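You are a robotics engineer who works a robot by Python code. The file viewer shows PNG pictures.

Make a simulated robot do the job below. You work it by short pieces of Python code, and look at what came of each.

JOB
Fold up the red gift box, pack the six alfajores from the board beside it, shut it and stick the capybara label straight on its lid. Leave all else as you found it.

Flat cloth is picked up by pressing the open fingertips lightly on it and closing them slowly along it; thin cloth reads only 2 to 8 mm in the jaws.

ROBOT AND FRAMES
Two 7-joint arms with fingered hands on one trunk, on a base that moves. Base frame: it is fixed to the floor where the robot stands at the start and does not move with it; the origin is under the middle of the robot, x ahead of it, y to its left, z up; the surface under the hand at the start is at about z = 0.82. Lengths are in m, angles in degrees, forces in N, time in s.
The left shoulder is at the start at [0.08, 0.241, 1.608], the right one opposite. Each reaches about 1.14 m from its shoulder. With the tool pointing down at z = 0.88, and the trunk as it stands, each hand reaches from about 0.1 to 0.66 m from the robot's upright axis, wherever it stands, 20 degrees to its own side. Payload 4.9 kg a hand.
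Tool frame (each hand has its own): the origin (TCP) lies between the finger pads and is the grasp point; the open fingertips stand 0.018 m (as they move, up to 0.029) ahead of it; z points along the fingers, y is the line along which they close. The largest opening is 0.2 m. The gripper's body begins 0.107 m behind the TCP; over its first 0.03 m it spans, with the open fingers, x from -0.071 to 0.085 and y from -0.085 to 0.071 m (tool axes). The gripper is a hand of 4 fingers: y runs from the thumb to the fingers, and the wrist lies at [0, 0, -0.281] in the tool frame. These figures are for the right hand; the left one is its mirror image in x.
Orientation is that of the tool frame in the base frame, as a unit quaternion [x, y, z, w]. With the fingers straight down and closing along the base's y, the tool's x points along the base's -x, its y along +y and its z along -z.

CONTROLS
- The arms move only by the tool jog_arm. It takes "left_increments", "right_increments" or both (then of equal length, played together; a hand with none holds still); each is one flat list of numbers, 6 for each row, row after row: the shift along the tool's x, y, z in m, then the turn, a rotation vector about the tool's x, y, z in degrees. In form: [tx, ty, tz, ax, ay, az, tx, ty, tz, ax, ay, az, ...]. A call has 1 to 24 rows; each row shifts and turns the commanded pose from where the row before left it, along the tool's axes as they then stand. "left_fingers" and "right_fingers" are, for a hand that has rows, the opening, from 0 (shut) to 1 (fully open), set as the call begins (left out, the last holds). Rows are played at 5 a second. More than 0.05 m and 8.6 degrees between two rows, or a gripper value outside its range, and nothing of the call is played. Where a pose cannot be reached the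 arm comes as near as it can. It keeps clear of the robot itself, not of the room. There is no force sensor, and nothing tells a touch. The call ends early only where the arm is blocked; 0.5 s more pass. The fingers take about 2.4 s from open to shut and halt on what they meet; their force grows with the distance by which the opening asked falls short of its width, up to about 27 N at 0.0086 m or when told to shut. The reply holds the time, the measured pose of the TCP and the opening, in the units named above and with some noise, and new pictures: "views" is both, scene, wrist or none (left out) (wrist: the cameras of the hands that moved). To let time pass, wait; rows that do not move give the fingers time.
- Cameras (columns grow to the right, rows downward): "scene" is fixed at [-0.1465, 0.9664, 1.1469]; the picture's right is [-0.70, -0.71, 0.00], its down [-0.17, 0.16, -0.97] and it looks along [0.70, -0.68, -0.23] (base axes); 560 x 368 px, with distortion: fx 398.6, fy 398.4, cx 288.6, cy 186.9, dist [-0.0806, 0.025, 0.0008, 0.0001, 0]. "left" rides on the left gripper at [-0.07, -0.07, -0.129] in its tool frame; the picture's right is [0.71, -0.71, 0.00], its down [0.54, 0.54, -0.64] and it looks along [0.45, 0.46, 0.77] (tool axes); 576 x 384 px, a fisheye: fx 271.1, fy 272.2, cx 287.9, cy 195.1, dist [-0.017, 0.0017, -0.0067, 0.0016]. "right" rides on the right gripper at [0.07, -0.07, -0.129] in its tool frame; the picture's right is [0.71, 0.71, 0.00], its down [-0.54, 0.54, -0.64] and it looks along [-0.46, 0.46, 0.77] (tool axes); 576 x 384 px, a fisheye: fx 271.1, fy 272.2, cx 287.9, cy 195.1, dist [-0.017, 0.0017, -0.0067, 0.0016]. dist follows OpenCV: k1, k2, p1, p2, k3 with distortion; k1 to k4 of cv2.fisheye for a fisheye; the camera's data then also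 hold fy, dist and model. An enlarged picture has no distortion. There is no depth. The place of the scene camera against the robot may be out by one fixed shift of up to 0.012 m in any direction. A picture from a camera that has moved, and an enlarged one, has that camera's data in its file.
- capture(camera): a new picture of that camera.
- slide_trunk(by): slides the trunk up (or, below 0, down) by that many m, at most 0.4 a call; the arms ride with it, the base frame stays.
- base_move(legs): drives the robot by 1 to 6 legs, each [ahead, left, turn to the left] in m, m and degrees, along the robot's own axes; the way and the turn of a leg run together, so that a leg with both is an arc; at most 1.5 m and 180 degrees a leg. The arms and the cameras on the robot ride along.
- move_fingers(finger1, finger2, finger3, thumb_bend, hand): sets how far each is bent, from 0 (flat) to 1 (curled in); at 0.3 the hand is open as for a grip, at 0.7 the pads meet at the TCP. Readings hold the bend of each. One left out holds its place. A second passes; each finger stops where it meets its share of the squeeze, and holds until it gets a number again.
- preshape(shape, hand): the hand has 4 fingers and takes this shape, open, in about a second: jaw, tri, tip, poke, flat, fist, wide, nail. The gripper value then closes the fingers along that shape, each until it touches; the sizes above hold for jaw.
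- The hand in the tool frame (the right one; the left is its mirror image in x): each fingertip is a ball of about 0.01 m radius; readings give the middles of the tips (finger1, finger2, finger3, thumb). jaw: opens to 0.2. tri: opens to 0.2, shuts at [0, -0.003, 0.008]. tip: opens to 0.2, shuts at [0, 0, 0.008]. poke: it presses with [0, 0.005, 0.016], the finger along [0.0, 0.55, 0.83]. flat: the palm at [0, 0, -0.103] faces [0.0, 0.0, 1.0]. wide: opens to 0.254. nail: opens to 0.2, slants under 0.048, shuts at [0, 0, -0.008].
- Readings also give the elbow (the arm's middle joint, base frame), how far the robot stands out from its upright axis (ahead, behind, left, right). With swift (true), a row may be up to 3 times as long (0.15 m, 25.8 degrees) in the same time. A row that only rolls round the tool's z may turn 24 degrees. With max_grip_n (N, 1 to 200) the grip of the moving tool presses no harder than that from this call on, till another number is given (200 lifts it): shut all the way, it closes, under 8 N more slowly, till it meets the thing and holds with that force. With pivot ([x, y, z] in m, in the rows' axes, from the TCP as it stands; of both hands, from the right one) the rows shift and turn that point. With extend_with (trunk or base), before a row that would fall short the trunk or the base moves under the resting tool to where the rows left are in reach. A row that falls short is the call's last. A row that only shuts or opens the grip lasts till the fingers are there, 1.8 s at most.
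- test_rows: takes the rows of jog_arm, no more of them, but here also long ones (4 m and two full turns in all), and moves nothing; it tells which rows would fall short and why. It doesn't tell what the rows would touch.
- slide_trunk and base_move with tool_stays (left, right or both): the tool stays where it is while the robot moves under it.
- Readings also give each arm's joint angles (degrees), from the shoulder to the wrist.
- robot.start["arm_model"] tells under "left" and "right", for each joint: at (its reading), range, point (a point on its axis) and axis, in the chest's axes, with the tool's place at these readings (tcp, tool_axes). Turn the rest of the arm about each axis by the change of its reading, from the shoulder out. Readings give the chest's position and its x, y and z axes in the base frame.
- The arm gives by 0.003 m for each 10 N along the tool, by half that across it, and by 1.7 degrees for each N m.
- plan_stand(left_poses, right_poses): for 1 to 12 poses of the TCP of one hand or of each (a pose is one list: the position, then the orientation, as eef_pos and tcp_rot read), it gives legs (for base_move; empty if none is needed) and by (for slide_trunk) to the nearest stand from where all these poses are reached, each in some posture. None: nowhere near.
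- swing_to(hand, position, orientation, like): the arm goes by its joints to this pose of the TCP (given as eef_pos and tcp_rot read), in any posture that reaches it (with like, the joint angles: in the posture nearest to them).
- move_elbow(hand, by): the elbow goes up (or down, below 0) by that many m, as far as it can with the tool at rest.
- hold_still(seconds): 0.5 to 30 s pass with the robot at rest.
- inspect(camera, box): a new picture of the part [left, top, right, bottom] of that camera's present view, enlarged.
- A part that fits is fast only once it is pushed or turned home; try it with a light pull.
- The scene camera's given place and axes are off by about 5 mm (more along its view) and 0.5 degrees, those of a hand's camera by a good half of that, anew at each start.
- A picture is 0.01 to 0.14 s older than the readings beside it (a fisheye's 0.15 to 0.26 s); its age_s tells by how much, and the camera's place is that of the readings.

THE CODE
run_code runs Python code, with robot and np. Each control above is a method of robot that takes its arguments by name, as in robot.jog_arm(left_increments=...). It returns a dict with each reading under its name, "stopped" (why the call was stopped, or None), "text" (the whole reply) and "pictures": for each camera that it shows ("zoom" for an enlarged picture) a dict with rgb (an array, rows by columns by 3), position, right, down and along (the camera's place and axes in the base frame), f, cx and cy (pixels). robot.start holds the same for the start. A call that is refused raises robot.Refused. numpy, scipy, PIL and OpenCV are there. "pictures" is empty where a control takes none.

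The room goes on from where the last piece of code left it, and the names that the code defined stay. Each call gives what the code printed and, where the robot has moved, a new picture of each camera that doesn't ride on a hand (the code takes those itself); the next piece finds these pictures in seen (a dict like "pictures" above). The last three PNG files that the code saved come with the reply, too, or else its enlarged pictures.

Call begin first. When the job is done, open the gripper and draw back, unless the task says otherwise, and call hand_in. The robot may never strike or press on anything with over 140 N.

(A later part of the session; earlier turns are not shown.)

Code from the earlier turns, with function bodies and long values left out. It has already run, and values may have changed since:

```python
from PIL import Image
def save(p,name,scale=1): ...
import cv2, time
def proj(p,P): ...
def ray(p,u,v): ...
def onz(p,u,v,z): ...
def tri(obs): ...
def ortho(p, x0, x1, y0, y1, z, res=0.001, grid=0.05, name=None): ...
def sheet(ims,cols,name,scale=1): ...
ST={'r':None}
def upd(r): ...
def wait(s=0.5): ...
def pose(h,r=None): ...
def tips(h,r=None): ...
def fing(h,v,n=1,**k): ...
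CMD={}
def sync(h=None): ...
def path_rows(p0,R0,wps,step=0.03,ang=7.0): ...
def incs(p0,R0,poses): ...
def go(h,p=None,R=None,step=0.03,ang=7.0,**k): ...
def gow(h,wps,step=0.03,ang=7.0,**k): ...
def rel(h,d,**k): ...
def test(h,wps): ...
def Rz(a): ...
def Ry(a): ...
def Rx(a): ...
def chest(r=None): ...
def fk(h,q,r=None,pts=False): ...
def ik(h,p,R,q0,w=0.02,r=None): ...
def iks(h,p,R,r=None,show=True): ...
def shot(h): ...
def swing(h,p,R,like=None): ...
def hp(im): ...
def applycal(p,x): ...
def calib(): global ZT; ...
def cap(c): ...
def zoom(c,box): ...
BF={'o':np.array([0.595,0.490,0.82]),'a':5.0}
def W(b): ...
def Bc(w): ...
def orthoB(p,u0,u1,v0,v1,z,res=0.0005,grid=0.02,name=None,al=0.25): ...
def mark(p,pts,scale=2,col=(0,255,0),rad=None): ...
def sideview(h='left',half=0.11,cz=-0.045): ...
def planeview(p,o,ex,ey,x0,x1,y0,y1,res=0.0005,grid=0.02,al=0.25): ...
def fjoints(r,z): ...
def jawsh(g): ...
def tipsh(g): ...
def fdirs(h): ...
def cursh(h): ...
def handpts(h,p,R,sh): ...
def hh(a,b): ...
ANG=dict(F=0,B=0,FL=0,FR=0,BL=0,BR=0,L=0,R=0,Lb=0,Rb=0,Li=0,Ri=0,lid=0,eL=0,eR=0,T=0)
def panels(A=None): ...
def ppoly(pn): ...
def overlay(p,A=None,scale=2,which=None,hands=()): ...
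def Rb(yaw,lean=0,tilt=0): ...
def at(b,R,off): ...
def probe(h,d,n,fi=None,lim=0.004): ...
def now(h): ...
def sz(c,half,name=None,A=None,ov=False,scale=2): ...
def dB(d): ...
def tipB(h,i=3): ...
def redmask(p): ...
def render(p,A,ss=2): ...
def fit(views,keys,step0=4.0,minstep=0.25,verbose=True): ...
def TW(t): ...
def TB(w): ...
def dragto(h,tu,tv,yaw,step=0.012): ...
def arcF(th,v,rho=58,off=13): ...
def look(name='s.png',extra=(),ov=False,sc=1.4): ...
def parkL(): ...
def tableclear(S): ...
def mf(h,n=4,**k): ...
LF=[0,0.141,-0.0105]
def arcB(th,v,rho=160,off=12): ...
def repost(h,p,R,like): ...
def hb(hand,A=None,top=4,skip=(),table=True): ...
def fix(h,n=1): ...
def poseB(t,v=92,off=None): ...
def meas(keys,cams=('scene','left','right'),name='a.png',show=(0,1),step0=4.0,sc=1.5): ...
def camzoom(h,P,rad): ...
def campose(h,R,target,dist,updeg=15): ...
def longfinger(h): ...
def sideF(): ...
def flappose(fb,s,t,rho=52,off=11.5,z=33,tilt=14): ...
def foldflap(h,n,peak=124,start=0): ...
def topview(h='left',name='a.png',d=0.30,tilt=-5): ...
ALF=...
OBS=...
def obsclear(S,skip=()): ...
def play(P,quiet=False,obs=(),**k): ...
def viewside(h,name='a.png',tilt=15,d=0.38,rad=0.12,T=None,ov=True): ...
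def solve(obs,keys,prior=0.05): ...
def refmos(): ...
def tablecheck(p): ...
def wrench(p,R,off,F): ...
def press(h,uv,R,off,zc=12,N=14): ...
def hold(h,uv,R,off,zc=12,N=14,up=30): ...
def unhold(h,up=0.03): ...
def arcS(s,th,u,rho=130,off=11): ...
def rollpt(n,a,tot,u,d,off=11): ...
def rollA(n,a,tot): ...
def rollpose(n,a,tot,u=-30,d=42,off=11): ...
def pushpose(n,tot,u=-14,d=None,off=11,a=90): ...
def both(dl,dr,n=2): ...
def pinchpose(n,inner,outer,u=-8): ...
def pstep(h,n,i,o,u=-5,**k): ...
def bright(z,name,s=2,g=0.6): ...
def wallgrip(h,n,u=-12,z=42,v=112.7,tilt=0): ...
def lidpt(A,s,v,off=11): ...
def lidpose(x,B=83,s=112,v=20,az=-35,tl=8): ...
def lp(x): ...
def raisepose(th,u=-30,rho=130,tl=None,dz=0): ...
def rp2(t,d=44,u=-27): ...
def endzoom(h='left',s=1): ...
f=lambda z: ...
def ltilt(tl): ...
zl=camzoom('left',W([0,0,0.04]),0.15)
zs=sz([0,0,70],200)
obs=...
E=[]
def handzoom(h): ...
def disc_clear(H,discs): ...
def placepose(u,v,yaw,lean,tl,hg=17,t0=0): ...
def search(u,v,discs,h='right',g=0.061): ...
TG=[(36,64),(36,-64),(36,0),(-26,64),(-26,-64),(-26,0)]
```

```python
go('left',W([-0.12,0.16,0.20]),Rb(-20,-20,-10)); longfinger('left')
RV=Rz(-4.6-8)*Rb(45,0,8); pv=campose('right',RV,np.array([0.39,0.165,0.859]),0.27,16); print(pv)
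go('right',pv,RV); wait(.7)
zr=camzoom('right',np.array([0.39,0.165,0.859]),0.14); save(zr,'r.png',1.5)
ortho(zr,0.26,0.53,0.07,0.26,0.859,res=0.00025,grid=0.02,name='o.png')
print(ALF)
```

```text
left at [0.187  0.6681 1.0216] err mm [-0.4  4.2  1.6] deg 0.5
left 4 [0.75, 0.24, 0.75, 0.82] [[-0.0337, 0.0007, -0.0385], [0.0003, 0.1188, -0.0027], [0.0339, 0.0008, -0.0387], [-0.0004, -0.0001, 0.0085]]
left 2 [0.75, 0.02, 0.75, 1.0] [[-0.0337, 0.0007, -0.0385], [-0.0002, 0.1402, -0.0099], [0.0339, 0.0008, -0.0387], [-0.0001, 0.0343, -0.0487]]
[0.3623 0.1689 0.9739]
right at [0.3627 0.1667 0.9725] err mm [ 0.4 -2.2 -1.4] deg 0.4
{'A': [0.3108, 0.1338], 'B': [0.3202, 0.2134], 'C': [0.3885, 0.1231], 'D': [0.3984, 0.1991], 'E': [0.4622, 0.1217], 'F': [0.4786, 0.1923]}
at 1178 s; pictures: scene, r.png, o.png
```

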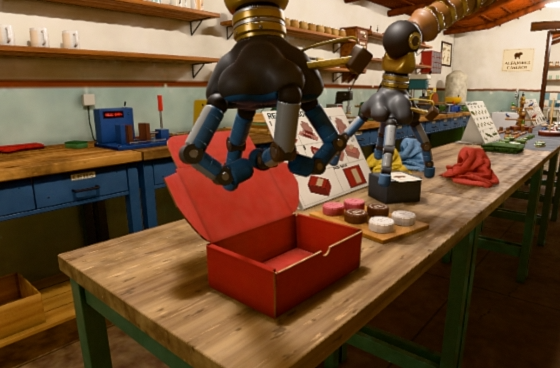

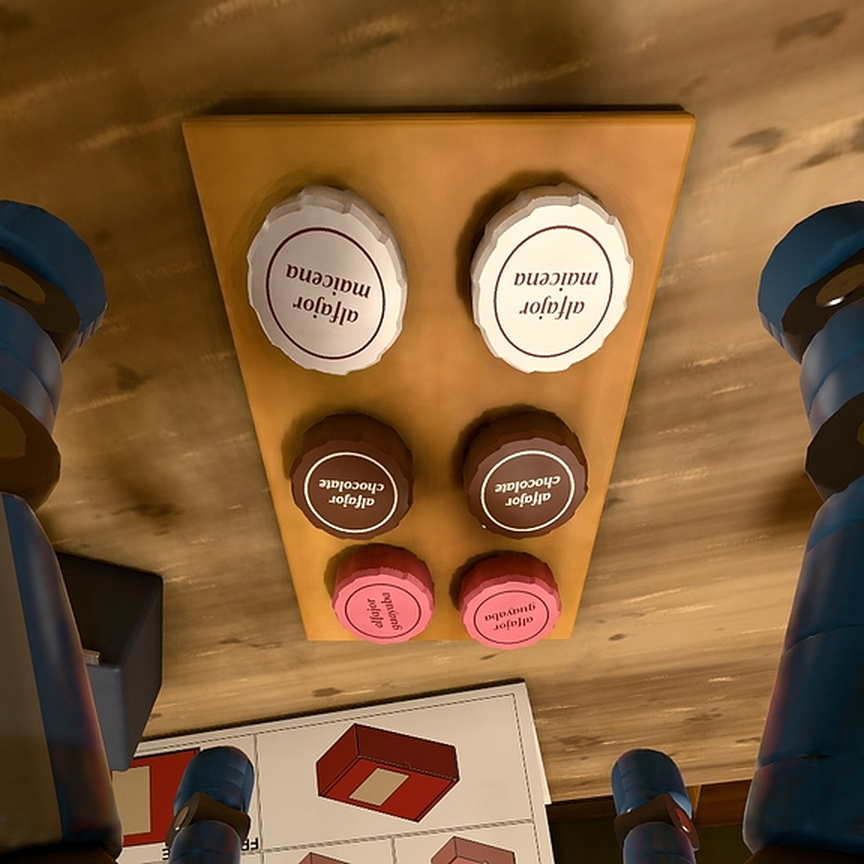

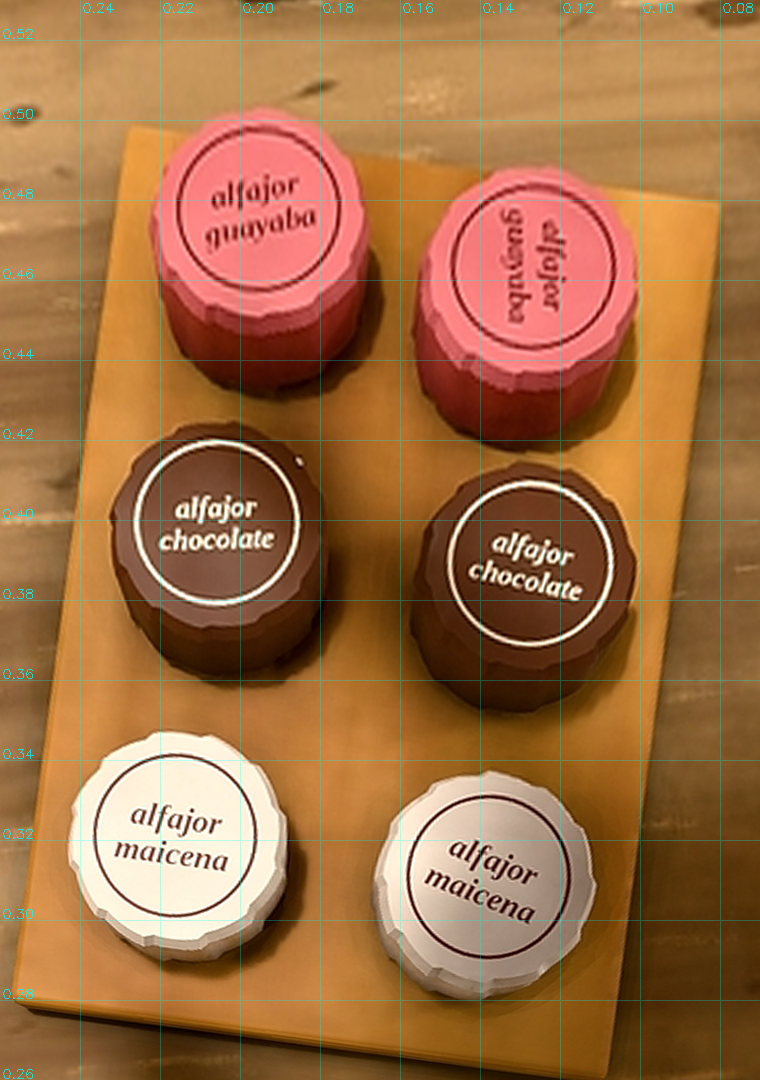

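```python
for k,(c,r) in dict(B=(175,835),A=(488,876),D=(217,522),C=(530,563),F=(259,208),E=(533,266)).items(): ALF[k]=[0.53-r*0.00025,0.26-c*0.00025]
print(OBS)
ANG.update(Lb=80,Li=100,Rb=80,Ri=100,L=90,R=90)
done=[]
for (u,v),fin in [((10,60),(45,61)),((10,-60),(45,-61)),((-14,59),(-14,59)),((-14,-59),(-14,-59)),((-14,0),(45,0)),((-14,0),(-14,0))]:
    print((u,v),search(u,v,done)); done.append(fin)
RF=Rb(0,0,-20)
for u in (-55,-30,8):
    H=handpts('left',at([u,0,19],RF,LF),RF,'long'); print(u,hb(H,None,3))
print(test('left',[(at([-55,0,120],RF,LF),RF),(at([-55,0,19],RF,LF),RF),(at([-30,-60,19],RF,LF),RF),(at([-30,60,19],RF,LF),RF)]))
```

```text
{'board': (array([[0.262, 0.097],
       [0.505, 0.065],
       [0.526, 0.232],
       [0.283, 0.263]]), 0.832), 'disp': (array([[ 0.385, -0.105],
       [ 0.44 ,  0.005],
       [ 0.55 , -0.05 ],
       [ 0.495, -0.16 ]]), 0.902)}
(10, 60) (0, 12, 90, 45, (0, 'Lb', 'f2m'), (99, ''))
(10, -60) (0, 12, 270, 45, (0, 'Rb', 'f3m'), (np.float64(36.5), 'f2m'))
(-14, 59) (0, 12, 90, 45, (0, 'F', 'f4m'), (np.float64(0.7), 'f2d'))
(-14, -59) (0, 12, 270, 45, (0, 'F', 'f1m'), (np.float64(0.7), 'f3d'))
(-14, 0) (-2, 3, 30, 45, (-2, 'F', 'f4m'), (np.float64(-3.7), 'f3d'))
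(-14, 0) (-2, 3, 30, 45, (-2, 'F', 'f4m'), (np.float64(-3.7), 'f3d'))
-55 [(-3, 'F', 'f2m'), (6, 'floor', 'f2t'), (9, 'table', '')]
-30 [(6, 'floor', 'f2t'), (9, 'table', ''), (18, 'F', 'f2p')]
8 [(6, 'F', 'f4d'), (6, 'floor', 'f2t'), (9, 'table', '')]
every row is in reach
left fingertips at the last pose, as now bent (base frame): [[0.165, 0.529, 0.914], [0.284, 0.573, 0.84], [0.16, 0.597, 0.914], [0.197, 0.566, 0.912]]
at 1178 s; pictures: scene
```

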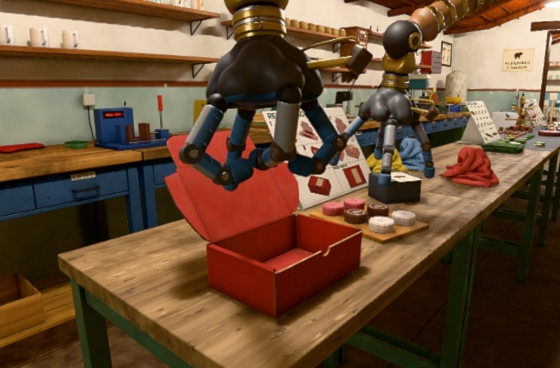

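```python
def pick(k,lean=0,t0=0,h='right',dyaw=-12.6):
    R=Rz(dyaw)*Rb(45,lean,t0); c=np.array([*ALF[k],0.831+0.0165]); p=c-R.apply([0,0,0.008]); sk=(k,'board')
    go(h,p+[0,0,0.10],R,quiet=True,**{h+'_fingers':0.36},max_grip_n=200); wait(.8)
    print('clear',obsclear(handpts(h,p,R,jawsh(0.072))[0],sk),ST['r'][h+'_finger_gap'])
    go(h,p+[0,0,0.035],R,step=0.015,quiet=True,obs=sk); fix(h)
    go(h,p,R,step=0.01,quiet=True,obs=sk); fix(h) if np.linalg.norm(pose(h)[0]-p)>0.002 else None
    fing(h,0.0,3,max_grip_n=8); wait(.5)
    print('gap',ST['r'][h+'_finger_gap'],ST['r'][h+'_fingertips'])
    del ALF[k]
    go(h,p+[0,0,0.03],R,step=0.008,quiet=True,obs=('board',)); go(h,p+[0,0,0.14],R,quiet=True)
    print('gap',ST['r'][h+'_finger_gap'],ST['r'][h+'_fingertips'])
ALF0=dict(ALF)
pick('B',90,8)
save(cap('right'),'r.png',2)
```

```text
clear (10, 'C') 0.0905
right fixed [0.6 0.2 1. ] deg 0.3
gap 0.05 [[0.0331, 0.0001, 0.0079], [0.0003, 0.036, 0.0079], [-0.0378, -0.0002, 0.0074], [-0.0003, -0.0339, 0.0081]]
gap 0.0509 [[0.0331, 0.0001, 0.0079], [0.0003, 0.036, 0.0079], [-0.0378, -0.0002, 0.0074], [-0.0003, -0.0339, 0.0081]]
at 1188 s; pictures: scene, r.png
```

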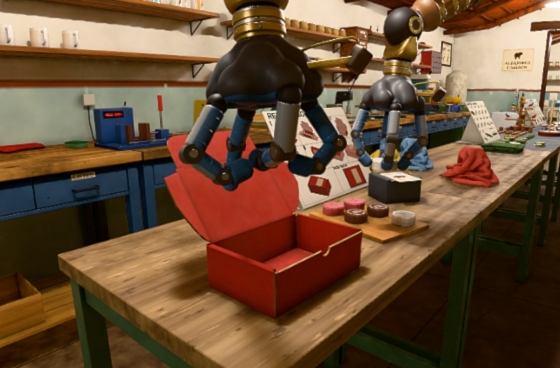

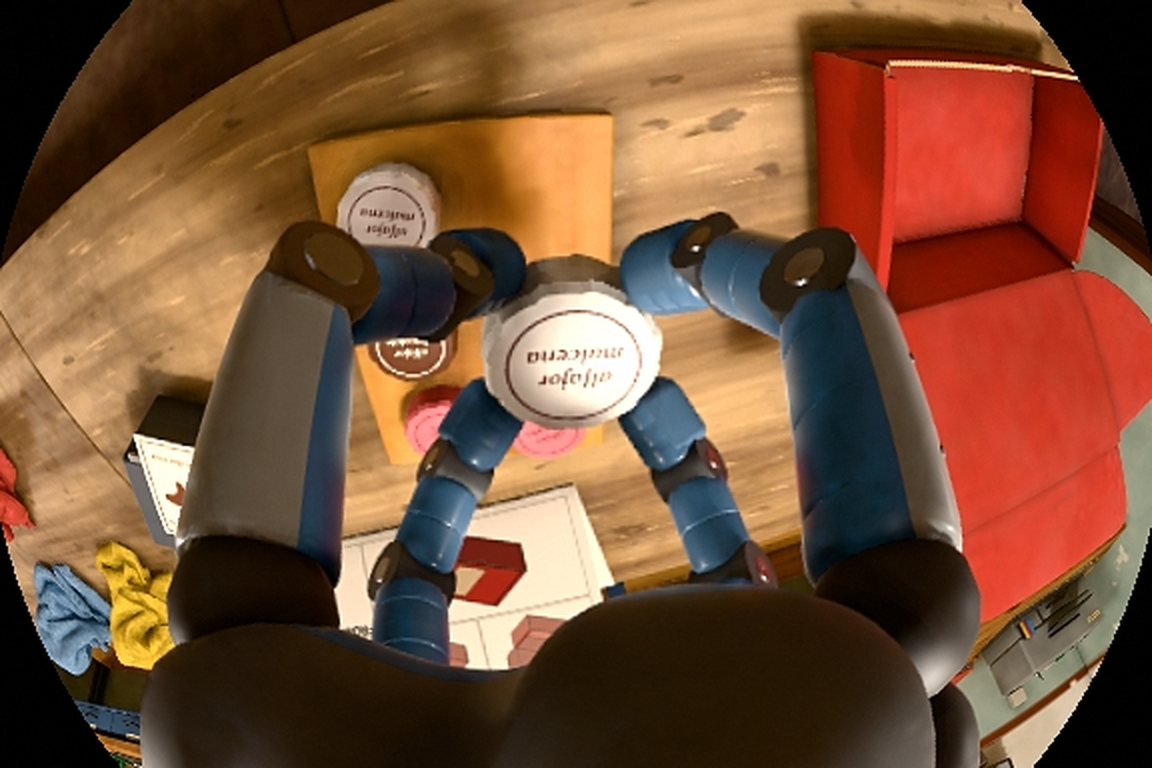

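```python
LPARK=(W([-0.14,0.27,0.17]),Rb(-10,-10,-20)); go('left',*LPARK,quiet=True)
def hover(u,v,lean,tl,t0,h='right'):
    p,R=placepose(u,v,45,lean,tl,hg=16.5,t0=t0); ph=p+[0,0,0.085]-dB([0,0.25*v,0])
    c=min(hh(handpts(h,a,b,cursh(h)),now('left')) for a,b in path_rows(*CMD[h],[(ph+[0,0,0.04],R),(ph,R),(p,R)],0.03,8)); print('hands',c)
    assert c[0]>15
    gow(h,[(ph+[0,0,0.04],R),(ph,R)],quiet=True); fix(h); return p,R
p,R=hover(8,59,90,15,8)
pr=cap('right'); Image.fromarray(overlay(pr,None,2)).save('r.png')
```

```text
hands (116, 'f1m', 'f1m')
right fixed [-0.1 -0.5  0.1] deg 0.2
at 1194 s; pictures: scene, r.png
```

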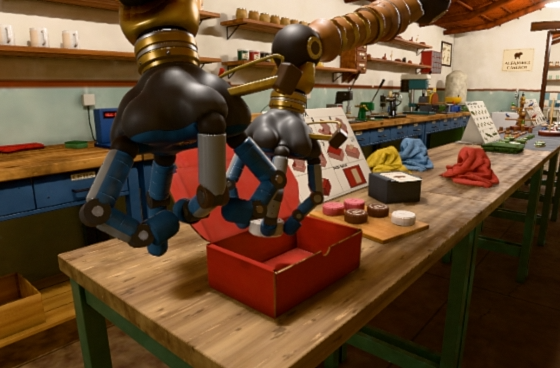

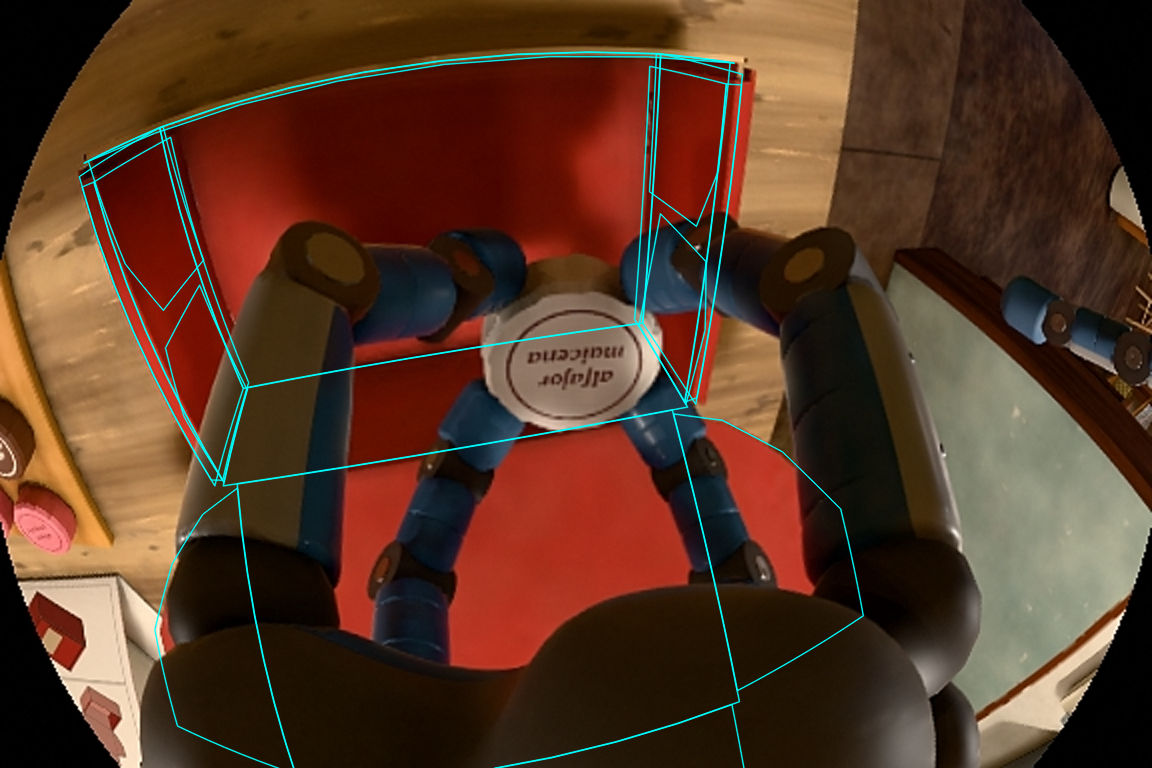

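```python
OFFR=np.array([0,2.5,0])
def setdown(p,R,v,h='right',g=0.305):
    p=p+dB(OFFR)
    go(h,p+[0,0,0.012],R,step=0.012,quiet=True,allow='all'); fix(h)
    go(h,p,R,step=0.004,quiet=True,allow='all',touch=True)
    print('tips',np.round(Bc(tips(h))*1000,1).tolist(),'err',np.round((pose(h)[0]-p)*1000,1))
    fing(h,g,4,max_grip_n=200); wait(.6); print('gap',ST['r'][h+'_finger_gap'])
    go(h,p+[0,0,0.03]-dB([0,0.04*v,0]),R,step=0.006,quiet=True,allow='all',touch=True)
    go(h,p+[0,0,0.13]-dB([0,0.35*v,0]),R,step=0.02,quiet=True,allow='all')
def boxview(name='o.png',h='right',z=0.031):
    zz=camzoom(h,W([0,0,0.03]),0.13); im=orthoB(zz,-0.09,0.09,-0.125,0.125,z,res=0.00025,grid=0.02,name=name); return zz
setdown(p,R,59)
zz=boxview(); zs=sz([0,0,50],170,'s.png',ov=True)
```

```text
right fixed [1.  1.1 1.4] deg 0.2
tips [[-16.7, 84.2, 29.4], [31.9, 86.5, 29.9], [32.8, 36.8, 16.6], [-17.0, 38.2, 16.9]] err [-1.3  0.   0.4]
gap 0.0596
at 1203 s; pictures: scene, o.png, s.png
```

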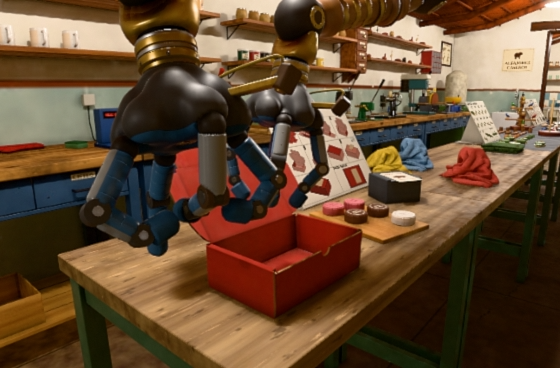

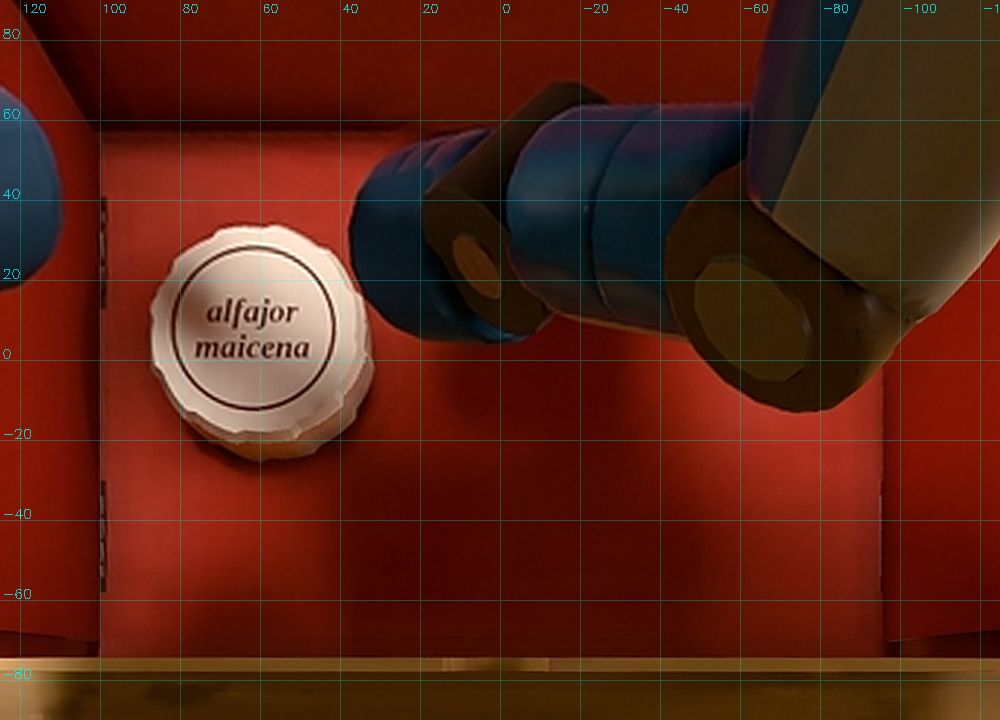

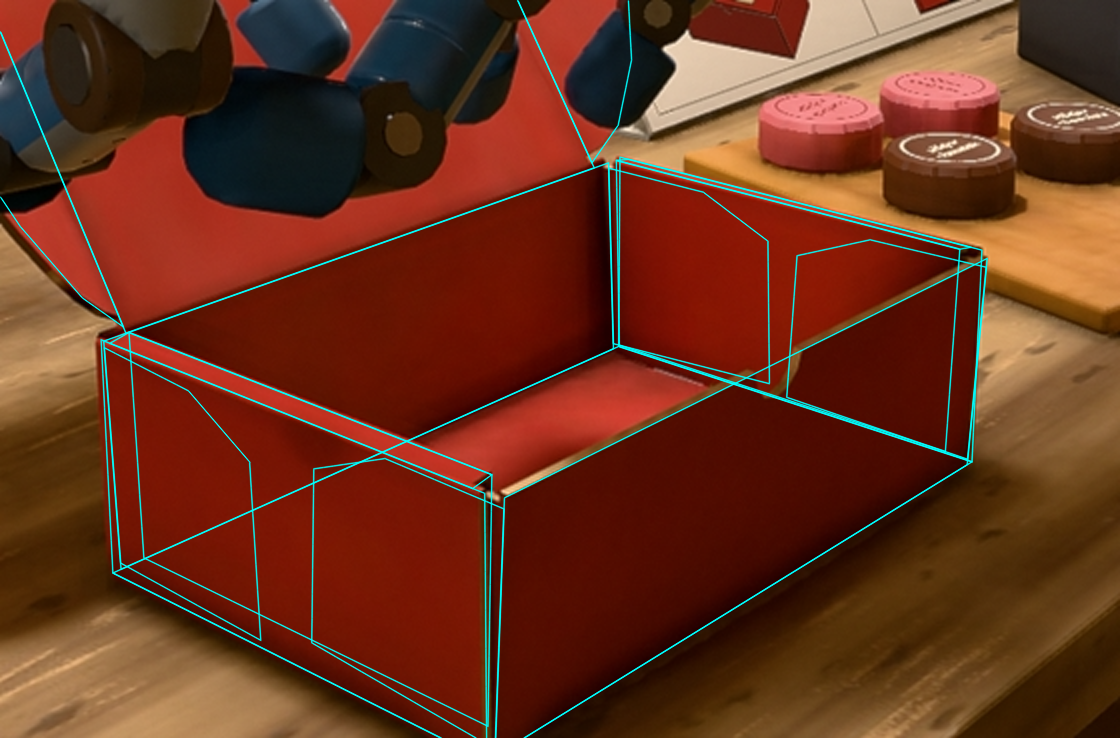

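```python
def toboard(): go('right',W([0.0,-0.2,0.17]),CMD['right'][1],quiet=True)
toboard(); pick('F',270,8)
p,R=hover(8,-59,270,15,8); setdown(p,R,-59)
go('right',W([-0.03,-0.02,0.17]),Rb(45,0,0),right_fingers=0.7,quiet=True); wait(1)
zz=boxview()
```

```text
clear (6, 'E') 0.07
right fixed [-0.1  0.  -0.1] deg 0.4
gap 0.0487 [[0.034, -0.0001, 0.0081], [0.0006, 0.0363, 0.0082], [-0.0353, -0.0002, 0.0076], [0.0, -0.0332, 0.0083]]
gap 0.0483 [[0.034, -0.0001, 0.0081], [-0.0007, 0.0357, 0.0087], [-0.0353, -0.0002, 0.0076], [0.0, -0.0332, 0.0083]]
hands (123, 'wrist', 'wrist')
right fixed [-0.9  1.5 -0.4] deg 0.4
right fixed [ 1.5 -0.5 -1.9] deg 0.3
tips [[-14.8, -35.3, 16.5], [34.1, -32.1, 17.6], [36.2, -82.5, 29.0], [-13.9, -81.2, 28.6]] err [ 1.6 -1.7  0.1]
gap 0.0627
at 1232 s; pictures: scene, o.png
```

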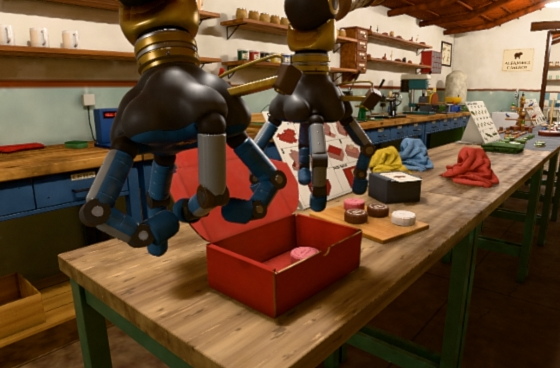

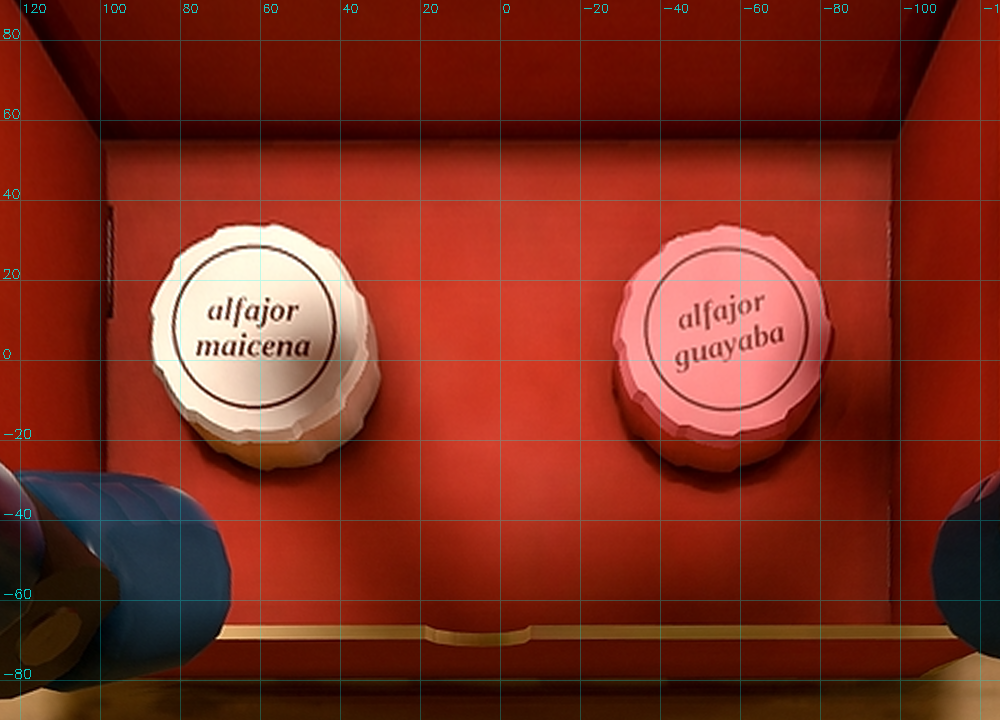

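```python
go('right',W([-0.02,-0.27,0.16]),Rb(35,0,0),quiet=True)
def push(a,b,h='left',t0=-24,t1=-20,z=19,first=True):
    Ra=Rb(0,0,t0); Rb_=Rb(0,0,t1)
    go(h,at([a[0],a[1],110],Ra,LF),Ra,quiet=True); go(h,at([a[0],a[1],45],Ra,LF),Ra,step=0.02,quiet=True); fix(h)
    go(h,at([a[0],a[1],z],Ra,LF),Ra,step=0.01,quiet=True); print('start',np.round(Bc(tips(h)[1])*1000,1))
    go(h,at([b[0],b[1],z],Rb_,LF),Rb_,step=0.005,quiet=True); print('end',np.round(Bc(tips(h)[1])*1000,1))
    go(h,at([b[0]-8,b[1],z+10],Rb_,LF),Rb_,step=0.01,quiet=True); go(h,at([b[0]-15,b[1],110],Rb_,LF),Rb_,quiet=True)
push((-38,58),(7,62)); push((-38,-58),(7,-62))
go('left',*LPARK,quiet=True)
go('right',W([-0.03,-0.02,0.17]),Rb(45,0,0),quiet=True); wait(.6)
zz=boxview()
```

```text
left fixed [ 0.8 -0.9  2. ] deg 0.6
start [-39.8  59.7  21.2]
end [ 6.1 62.3 20.4]
left fixed [0.5 1.8 1.2] deg 0.4
start [-39.6 -58.3  17.2]
end [  5.3 -60.   19.2]
at 1259 s; pictures: scene, o.png
```

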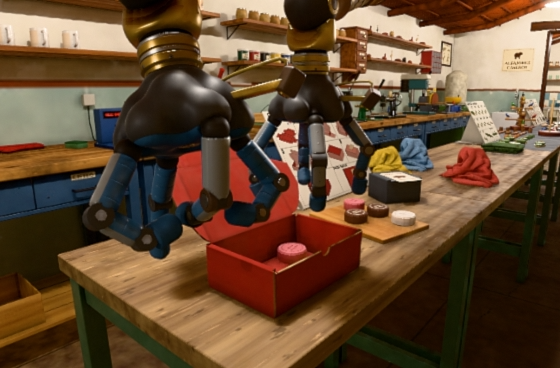

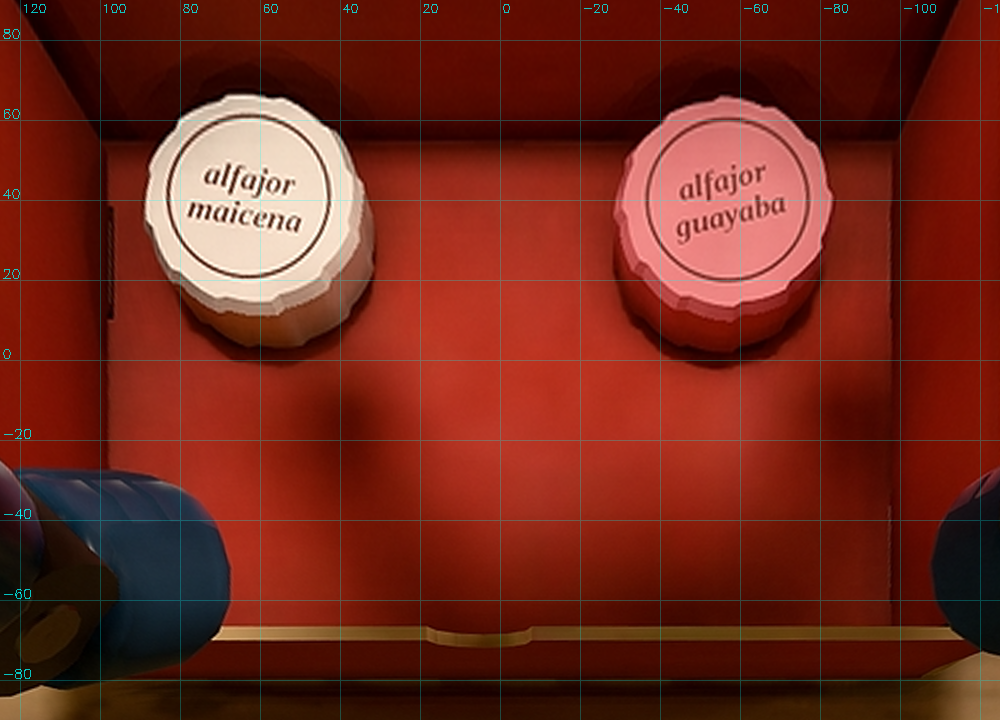

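```python
go('right',W([-0.02,-0.27,0.16]),Rb(35,0,0),quiet=True)
push((-6,42),(14,48)); push((-6,-42),(14,-48))
go('left',*LPARK,quiet=True)
pick('A',90,8)
p,R=hover(-14,59,90,15,8)
zz=boxview()
```

```text
left fixed [ 1.3  0.9 -1.6] deg 0.2
start [-6.7 42.7 18.8]
end [13.8 47.9 20.2]
left fixed [ 1.   1.5 -0.3] deg 0.1
start [ -7.3 -40.9  19.3]
end [ 12.9 -47.2  17.1]
clear (14, 'C') 0.0719
right fixed [-1.7  0.3 -1.7] deg 0.3
right fixed [-1.  -0.7  0.3] deg 0.4
gap 0.0526 [[0.0345, -0.0007, 0.0081], [-0.0003, 0.0347, 0.0074], [-0.0343, -0.0004, 0.0081], [-0.0003, -0.0348, 0.0084]]
gap 0.0525 [[0.0345, -0.0007, 0.0081], [-0.0003, 0.0347, 0.0074], [-0.0343, -0.0004, 0.0081], [-0.0003, -0.0348, 0.0084]]
hands (101, 'f1m', 'f1m')
right fixed [0.2 0.2 0. ] deg 0.2
at 1296 s; pictures: scene, o.png
```

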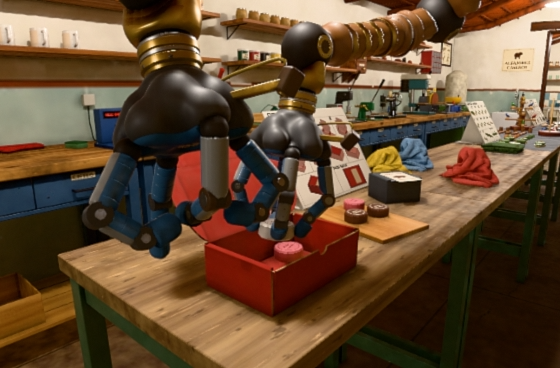

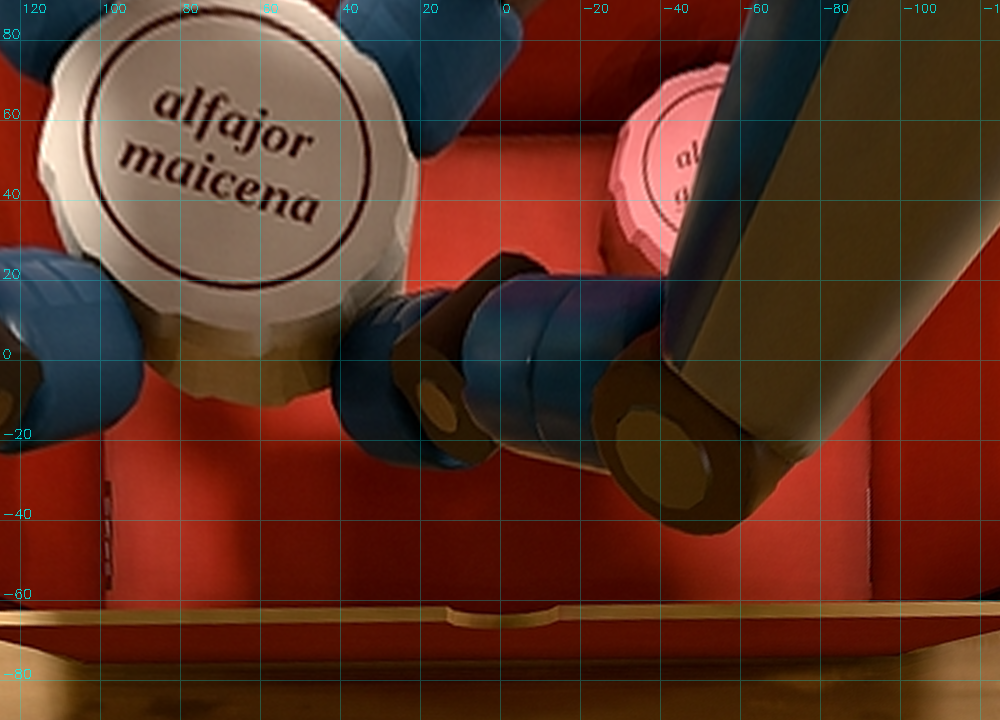

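```python
pr=cap('right'); zs=sz([0,0,50],170)
Image.fromarray(overlay(pr,None,2)).save('r.png'); Image.fromarray(overlay(zs,None,2)).save('s.png')
```

```text
at 1296 s; pictures: r.png, s.png
```

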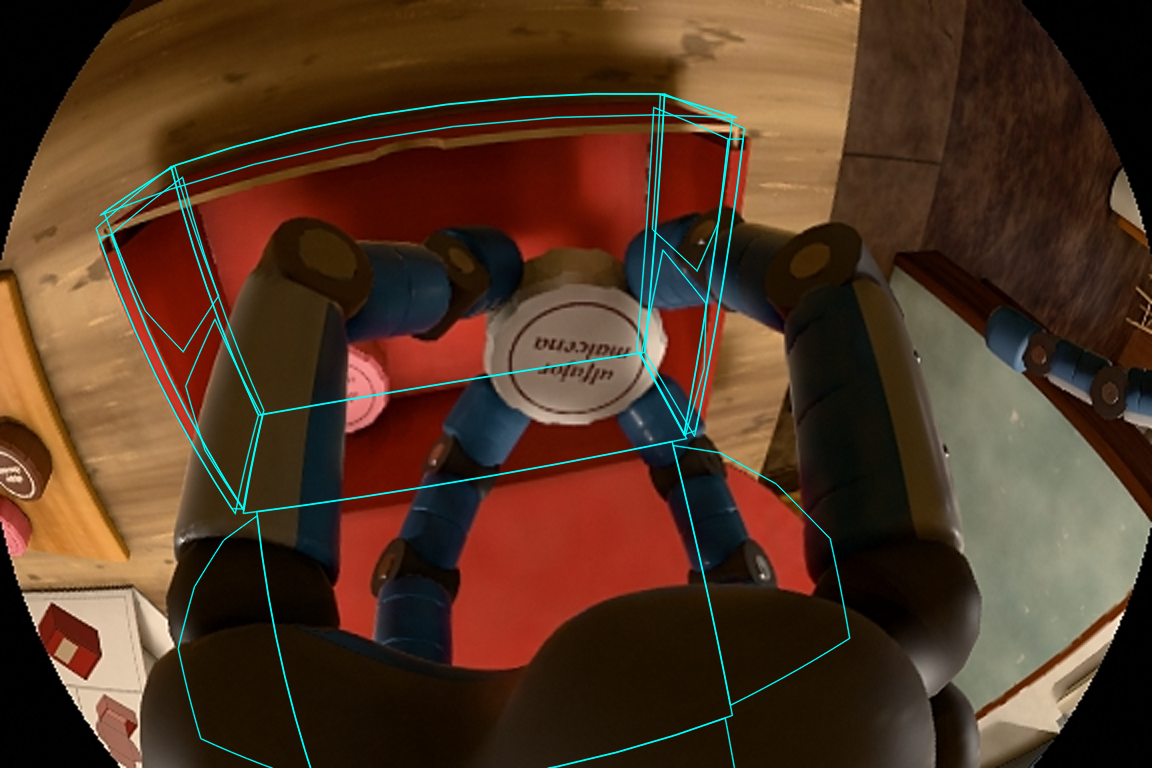

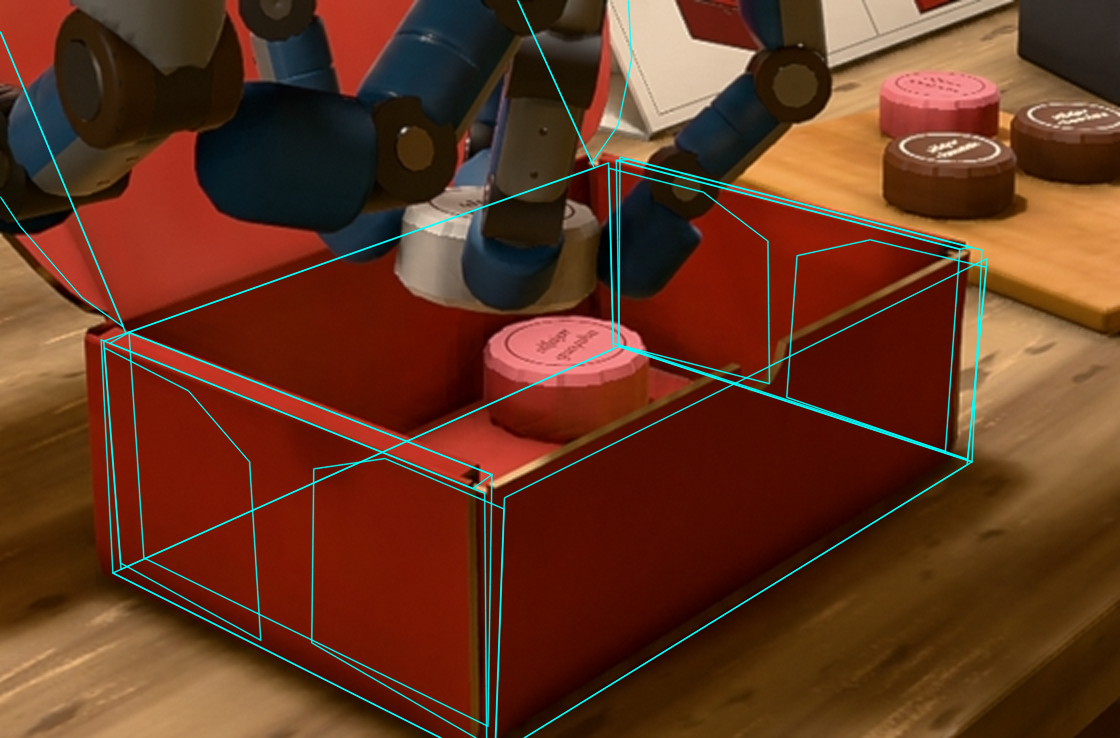

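```python
obs=[(zs,2,'F',(-147,113),(492,488)),(zs,2,'F',(-147,-113),(968,251)),(zs,2,'L',(76.5,190),(90,334)),(pr,2,'F',(-147,113),(732,130)),(pr,2,'F',(-147,-113),(100,237))]
solve(obs,['u','v','a'])
p,R=placepose(-15,59,45,90,15,hg=16.5,t0=8); print(hb(handpts('right',p,R,jawsh(0.06)),None,3,skip=('floor',)),disc_clear(handpts('right',p,R,jawsh(0.06)),[(43,60),(42,-60)]))
go('right',p+[0,0,0.085]-dB([0,12,0]),R,quiet=True)
setdown(p,R,59)
go('right',W([-0.03,-0.02,0.17]),Rb(45,0,0),right_fingers=0.7,quiet=True); wait(1)
zz=boxview()
```

```text
box [0.3262 0.5135 0.82  ] yaw 5.28 {} res [2, 1, 1, 0, -3, -4, -2, 0, 2, -1]
[(-1, 'F', 'f4m'), (3, 'Lb', 'f1m'), (3, 'Li', 'f2m')] (np.float64(-0.3), 'f2d')
right fixed [-0.2 -0.4  1.7] deg 0.2
tips [[-39.5, 84.5, 28.3], [10.2, 84.5, 29.2], [9.3, 37.5, 15.9], [-39.5, 37.6, 17.2]] err [ 0.4 -0.2 -0.5]
gap 0.06
at 1308 s; pictures: scene, o.png
```

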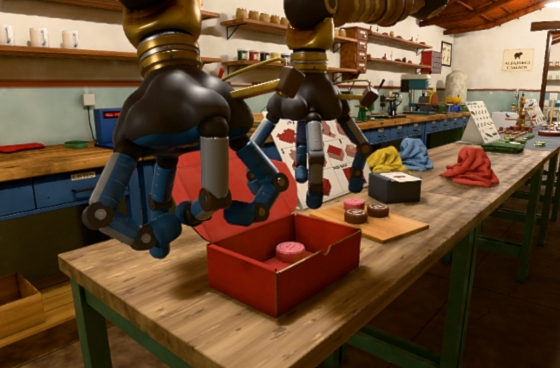

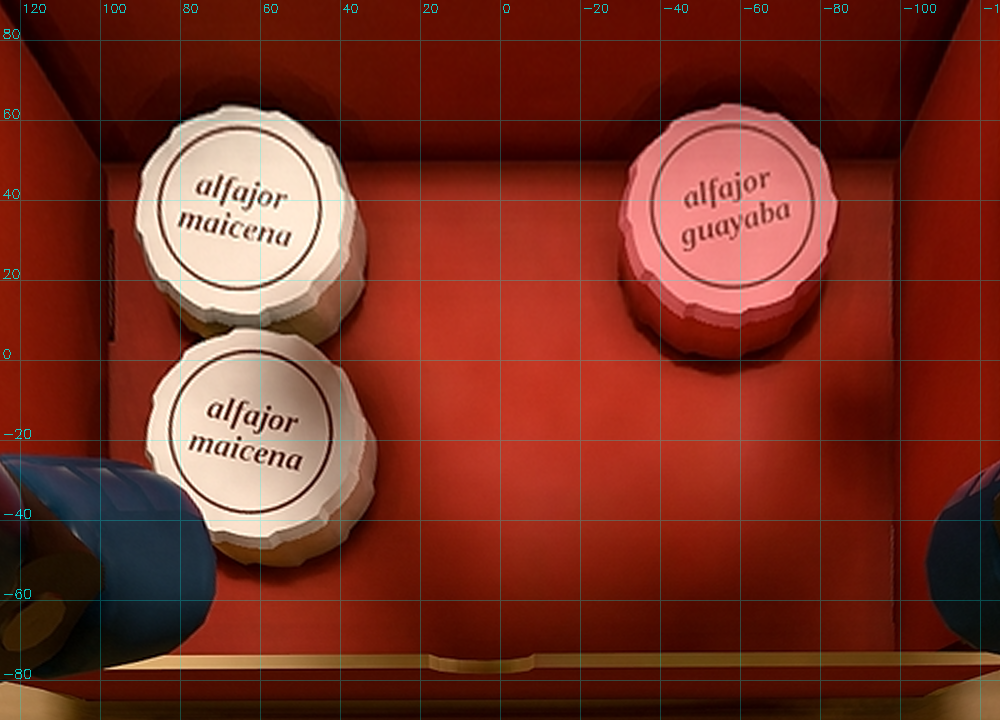

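```python
def edgefit(zz,show=None):
    res=0.00025; zt=0.0015+0.072*np.sin(np.radians(ANG['F'])); u_nom=-75-72*np.cos(np.radians(ANG['F']))
    im=orthoB(zz,-0.10,-0.06,-0.125,0.125,zt,res=res,grid=0).astype(float)
    t=(im[...,1]/(im[...,0]+1)>0.55)&(im[...,0]>60)&(im[...,2]<im[...,1])
    vs=125-np.arange(im.shape[1])*res*1000; us=-60-np.arange(im.shape[0])*res*1000; pts=[]
    for j in range(im.shape[1]):
        c=t[:,j]; idx=np.where(c)[0]
        if len(idx)==0: continue
        i0=idx[0]; i1=i0
        while i1+1<len(c) and c[i1+1]: i1+=1
        if 6<=i1-i0<=18 and i0>0: pts.append((vs[j],us[(i0+i1)//2]))
    pts=np.array(pts); m=(np.abs(pts[:,0])>22)&(np.abs(pts[:,0])<105); A=np.polyfit(pts[m,0],pts[m,1],1)
    r=pts[:,1]-np.polyval(A,pts[:,0]); m&=np.abs(r)<1.0; A=np.polyfit(pts[m,0],pts[m,1],1); r=pts[:,1]-np.polyval(A,pts[:,0])
    n=(np.abs(pts[:,0])<25)&(np.abs(r)>0.6); vc=(pts[n,0].max()+pts[n,0].min())/2 if n.sum()>20 else np.nan
    if show: Image.fromarray(im.astype(np.uint8)).save(show)
    return A[1]-u_nom,vc,-np.degrees(np.arctan(A[0])),m.sum()
def refit(zz,off=OFFR):
    du,dv,da,n=edgefit(zz); print('shift u %.1f v %.1f yaw %.2f n %d'%(du,dv,da,n))
    BF['o']=BF['o']+dB([du-off[0],0 if np.isnan(dv) else dv-off[1],0]); BF['a']+=da
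refit(zz)
toboard(); pick('E',270,8)
p,R=hover(-13,-59,255,16,8); setdown(p,R,-59)
go('right',W([-0.03,-0.02,0.17]),Rb(45,0,0),right_fingers=0.7,quiet=True); wait(1)
zz=boxview(); print(edgefit(zz))
```

```text
shift u -4.8 v 0.9 yaw 0.31 n 517
clear (2, 'D') 0.0718
right fixed [0.5 0.6 0.7] deg 0.3
Traceback (most recent call last):
  File "code166", line 21, in <module>
    toboard(); pick('E',270,8)
               ~~~~^^^^^^^^^^^
  File "code158", line 6, in pick
    go(h,p,R,step=0.01,quiet=True,obs=sk); fix(h) if np.linalg.norm(pose(h)[0]-p)>0.002 else None
    ~~^^^^^^^^^^^^^^^^^^^^^^^^^^^^^^^^^^^
  File "code7", line 44, in go
    return play({h:path_rows(p0,R0,[(p0 if p is None else p,R0 if R is None else R)],step,ang)},**k)
  File "code73", line 22, in play
    if c[0]<min(3,c0[0]-1): raise RuntimeError('%s would touch %s'%(h,c))
                            ^^^^^^^^^^^^^^^^^^^^^^^^^^^^^^^^^^^^^^^^^^^^^
RuntimeError: right would touch (2, 'D')
at 1315 s; pictures: scene
```

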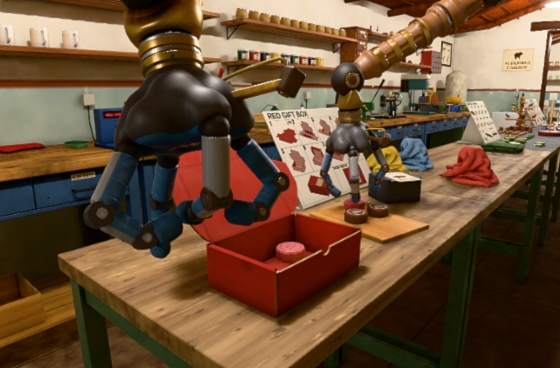

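```python
def pick(k,lean=0,t0=0,h='right',g=0.34):
    c=np.array([*ALF[k],0.831+0.0165]); sk=(k,'board'); best=None
    for dy in (-12.6,-6,-20,0,-27,8,-35):
        R=Rz(dy)*Rb(45,lean,t0); p=c-R.apply([0,0,0.008]); cl=obsclear(handpts(h,p,R,jawsh(g*.2))[0],sk)
        if best is None or min(cl[0],8)>best[0]: best=(min(cl[0],8),p,R,dy,cl)
    _,p,R,dy,cl=best; print('yaw',dy,cl)
    go(h,p+[0,0,0.08],R,quiet=True,**{h+'_fingers':g},max_grip_n=200); wait(1.2)
    go(h,p+[0,0,0.035],R,step=0.015,quiet=True,obs=sk); fix(h)
    go(h,p,R,step=0.01,quiet=True,obs=sk); fix(h) if np.linalg.norm(pose(h)[0]-p)>0.002 else None
    fing(h,0.0,3,max_grip_n=8); wait(.5)
    print('gap',ST['r'][h+'_finger_gap'],ST['r'][h+'_fingertips'])
    del ALF[k]
    go(h,p+[0,0,0.03],R,step=0.008,quiet=True,obs=('board',)); go(h,p+[0,0,0.14],R,quiet=True)
    print('gap',ST['r'][h+'_finger_gap']); assert ST['r'][h+'_finger_gap']>0.04
pick('E',270,8)
p,R=hover(-13,-59,255,16,8); setdown(p,R,-59)
go('right',W([-0.03,-0.02,0.17]),Rb(45,0,0),right_fingers=0.7,quiet=True); wait(1)
zz=boxview(); print(edgefit(zz))
```

```text
yaw 0 (4, 'D')
right fixed [0.  0.3 1.1] deg 0.2
gap 0.0513 [[0.0347, 0.0007, 0.0078], [0.0006, 0.0359, 0.0079], [-0.0349, -0.0006, 0.0081], [-0.0003, -0.035, 0.0083]]
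gap 0.0513
hands (121, 'wrist', 'wrist')
right fixed [0.6 0.2 0.8] deg 0.2
right fixed [-0.6 -0.7  1.2] deg 0.2
tips [[-36.9, -32.3, 18.8], [11.5, -32.8, 15.4], [11.9, -81.0, 28.6], [-36.8, -80.7, 31.6]] err [ 0.4 -0.1  0.4]
gap 0.059
(np.float64(0.2514761635319047), np.float64(3.375), np.float64(0.00465662884867265), np.int64(471))
at 1341 s; pictures: scene, o.png
```

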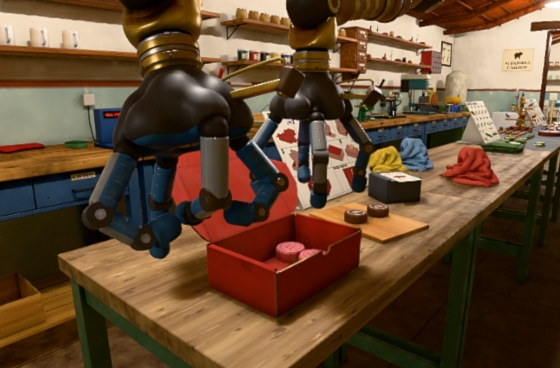

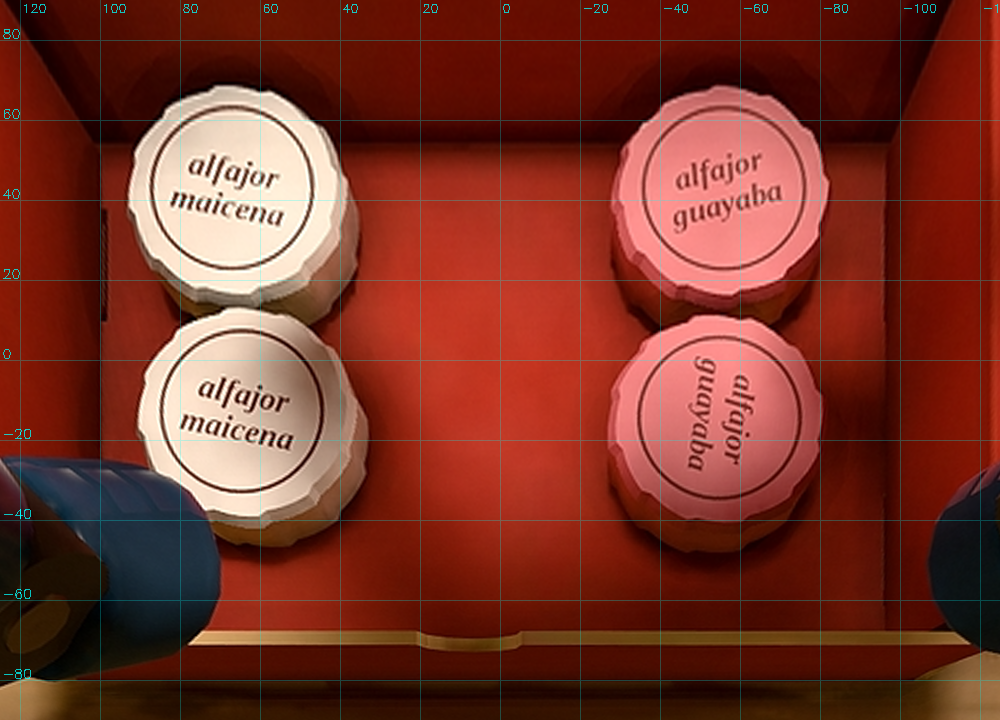

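```python
toboard(); pick('D',0,0,g=0.35)
p,R=hover(-12.5,2.3,180,2,2); setdown(p,R,0,g=0.29)
go('right',W([-0.03,-0.02,0.17]),Rb(45,0,0),right_fingers=0.7,quiet=True); wait(1)
zz=boxview(); print(edgefit(zz))
```

```text
yaw -12.6 (14, 'C')
right fixed [-1.  -0.4 -0.1] deg 0.3
right fixed [0.4 0.  0.1] deg 0.2
gap 0.0478 [[0.0346, 0.0002, 0.0079], [0.0, 0.0359, 0.0074], [-0.0362, 0.0003, 0.0076], [-0.0002, -0.0335, 0.0088]]
gap 0.0476
hands (131, 'f1m', 'f1m')
right fixed [0.6 1.3 1.1] deg 0.4
right fixed [0.2 0.6 0.1] deg 0.3
tips [[-36.8, 28.8, 23.0], [13.2, 30.0, 19.7], [13.0, -20.9, 21.6], [-35.4, -19.0, 21.2]] err [-0.2 -0.2  2.6]
gap 0.0576
(np.float64(3.2013683545233675), np.float64(4.5), np.float64(-0.27617372767606296), np.int64(295))
at 1368 s; pictures: scene, o.png
```

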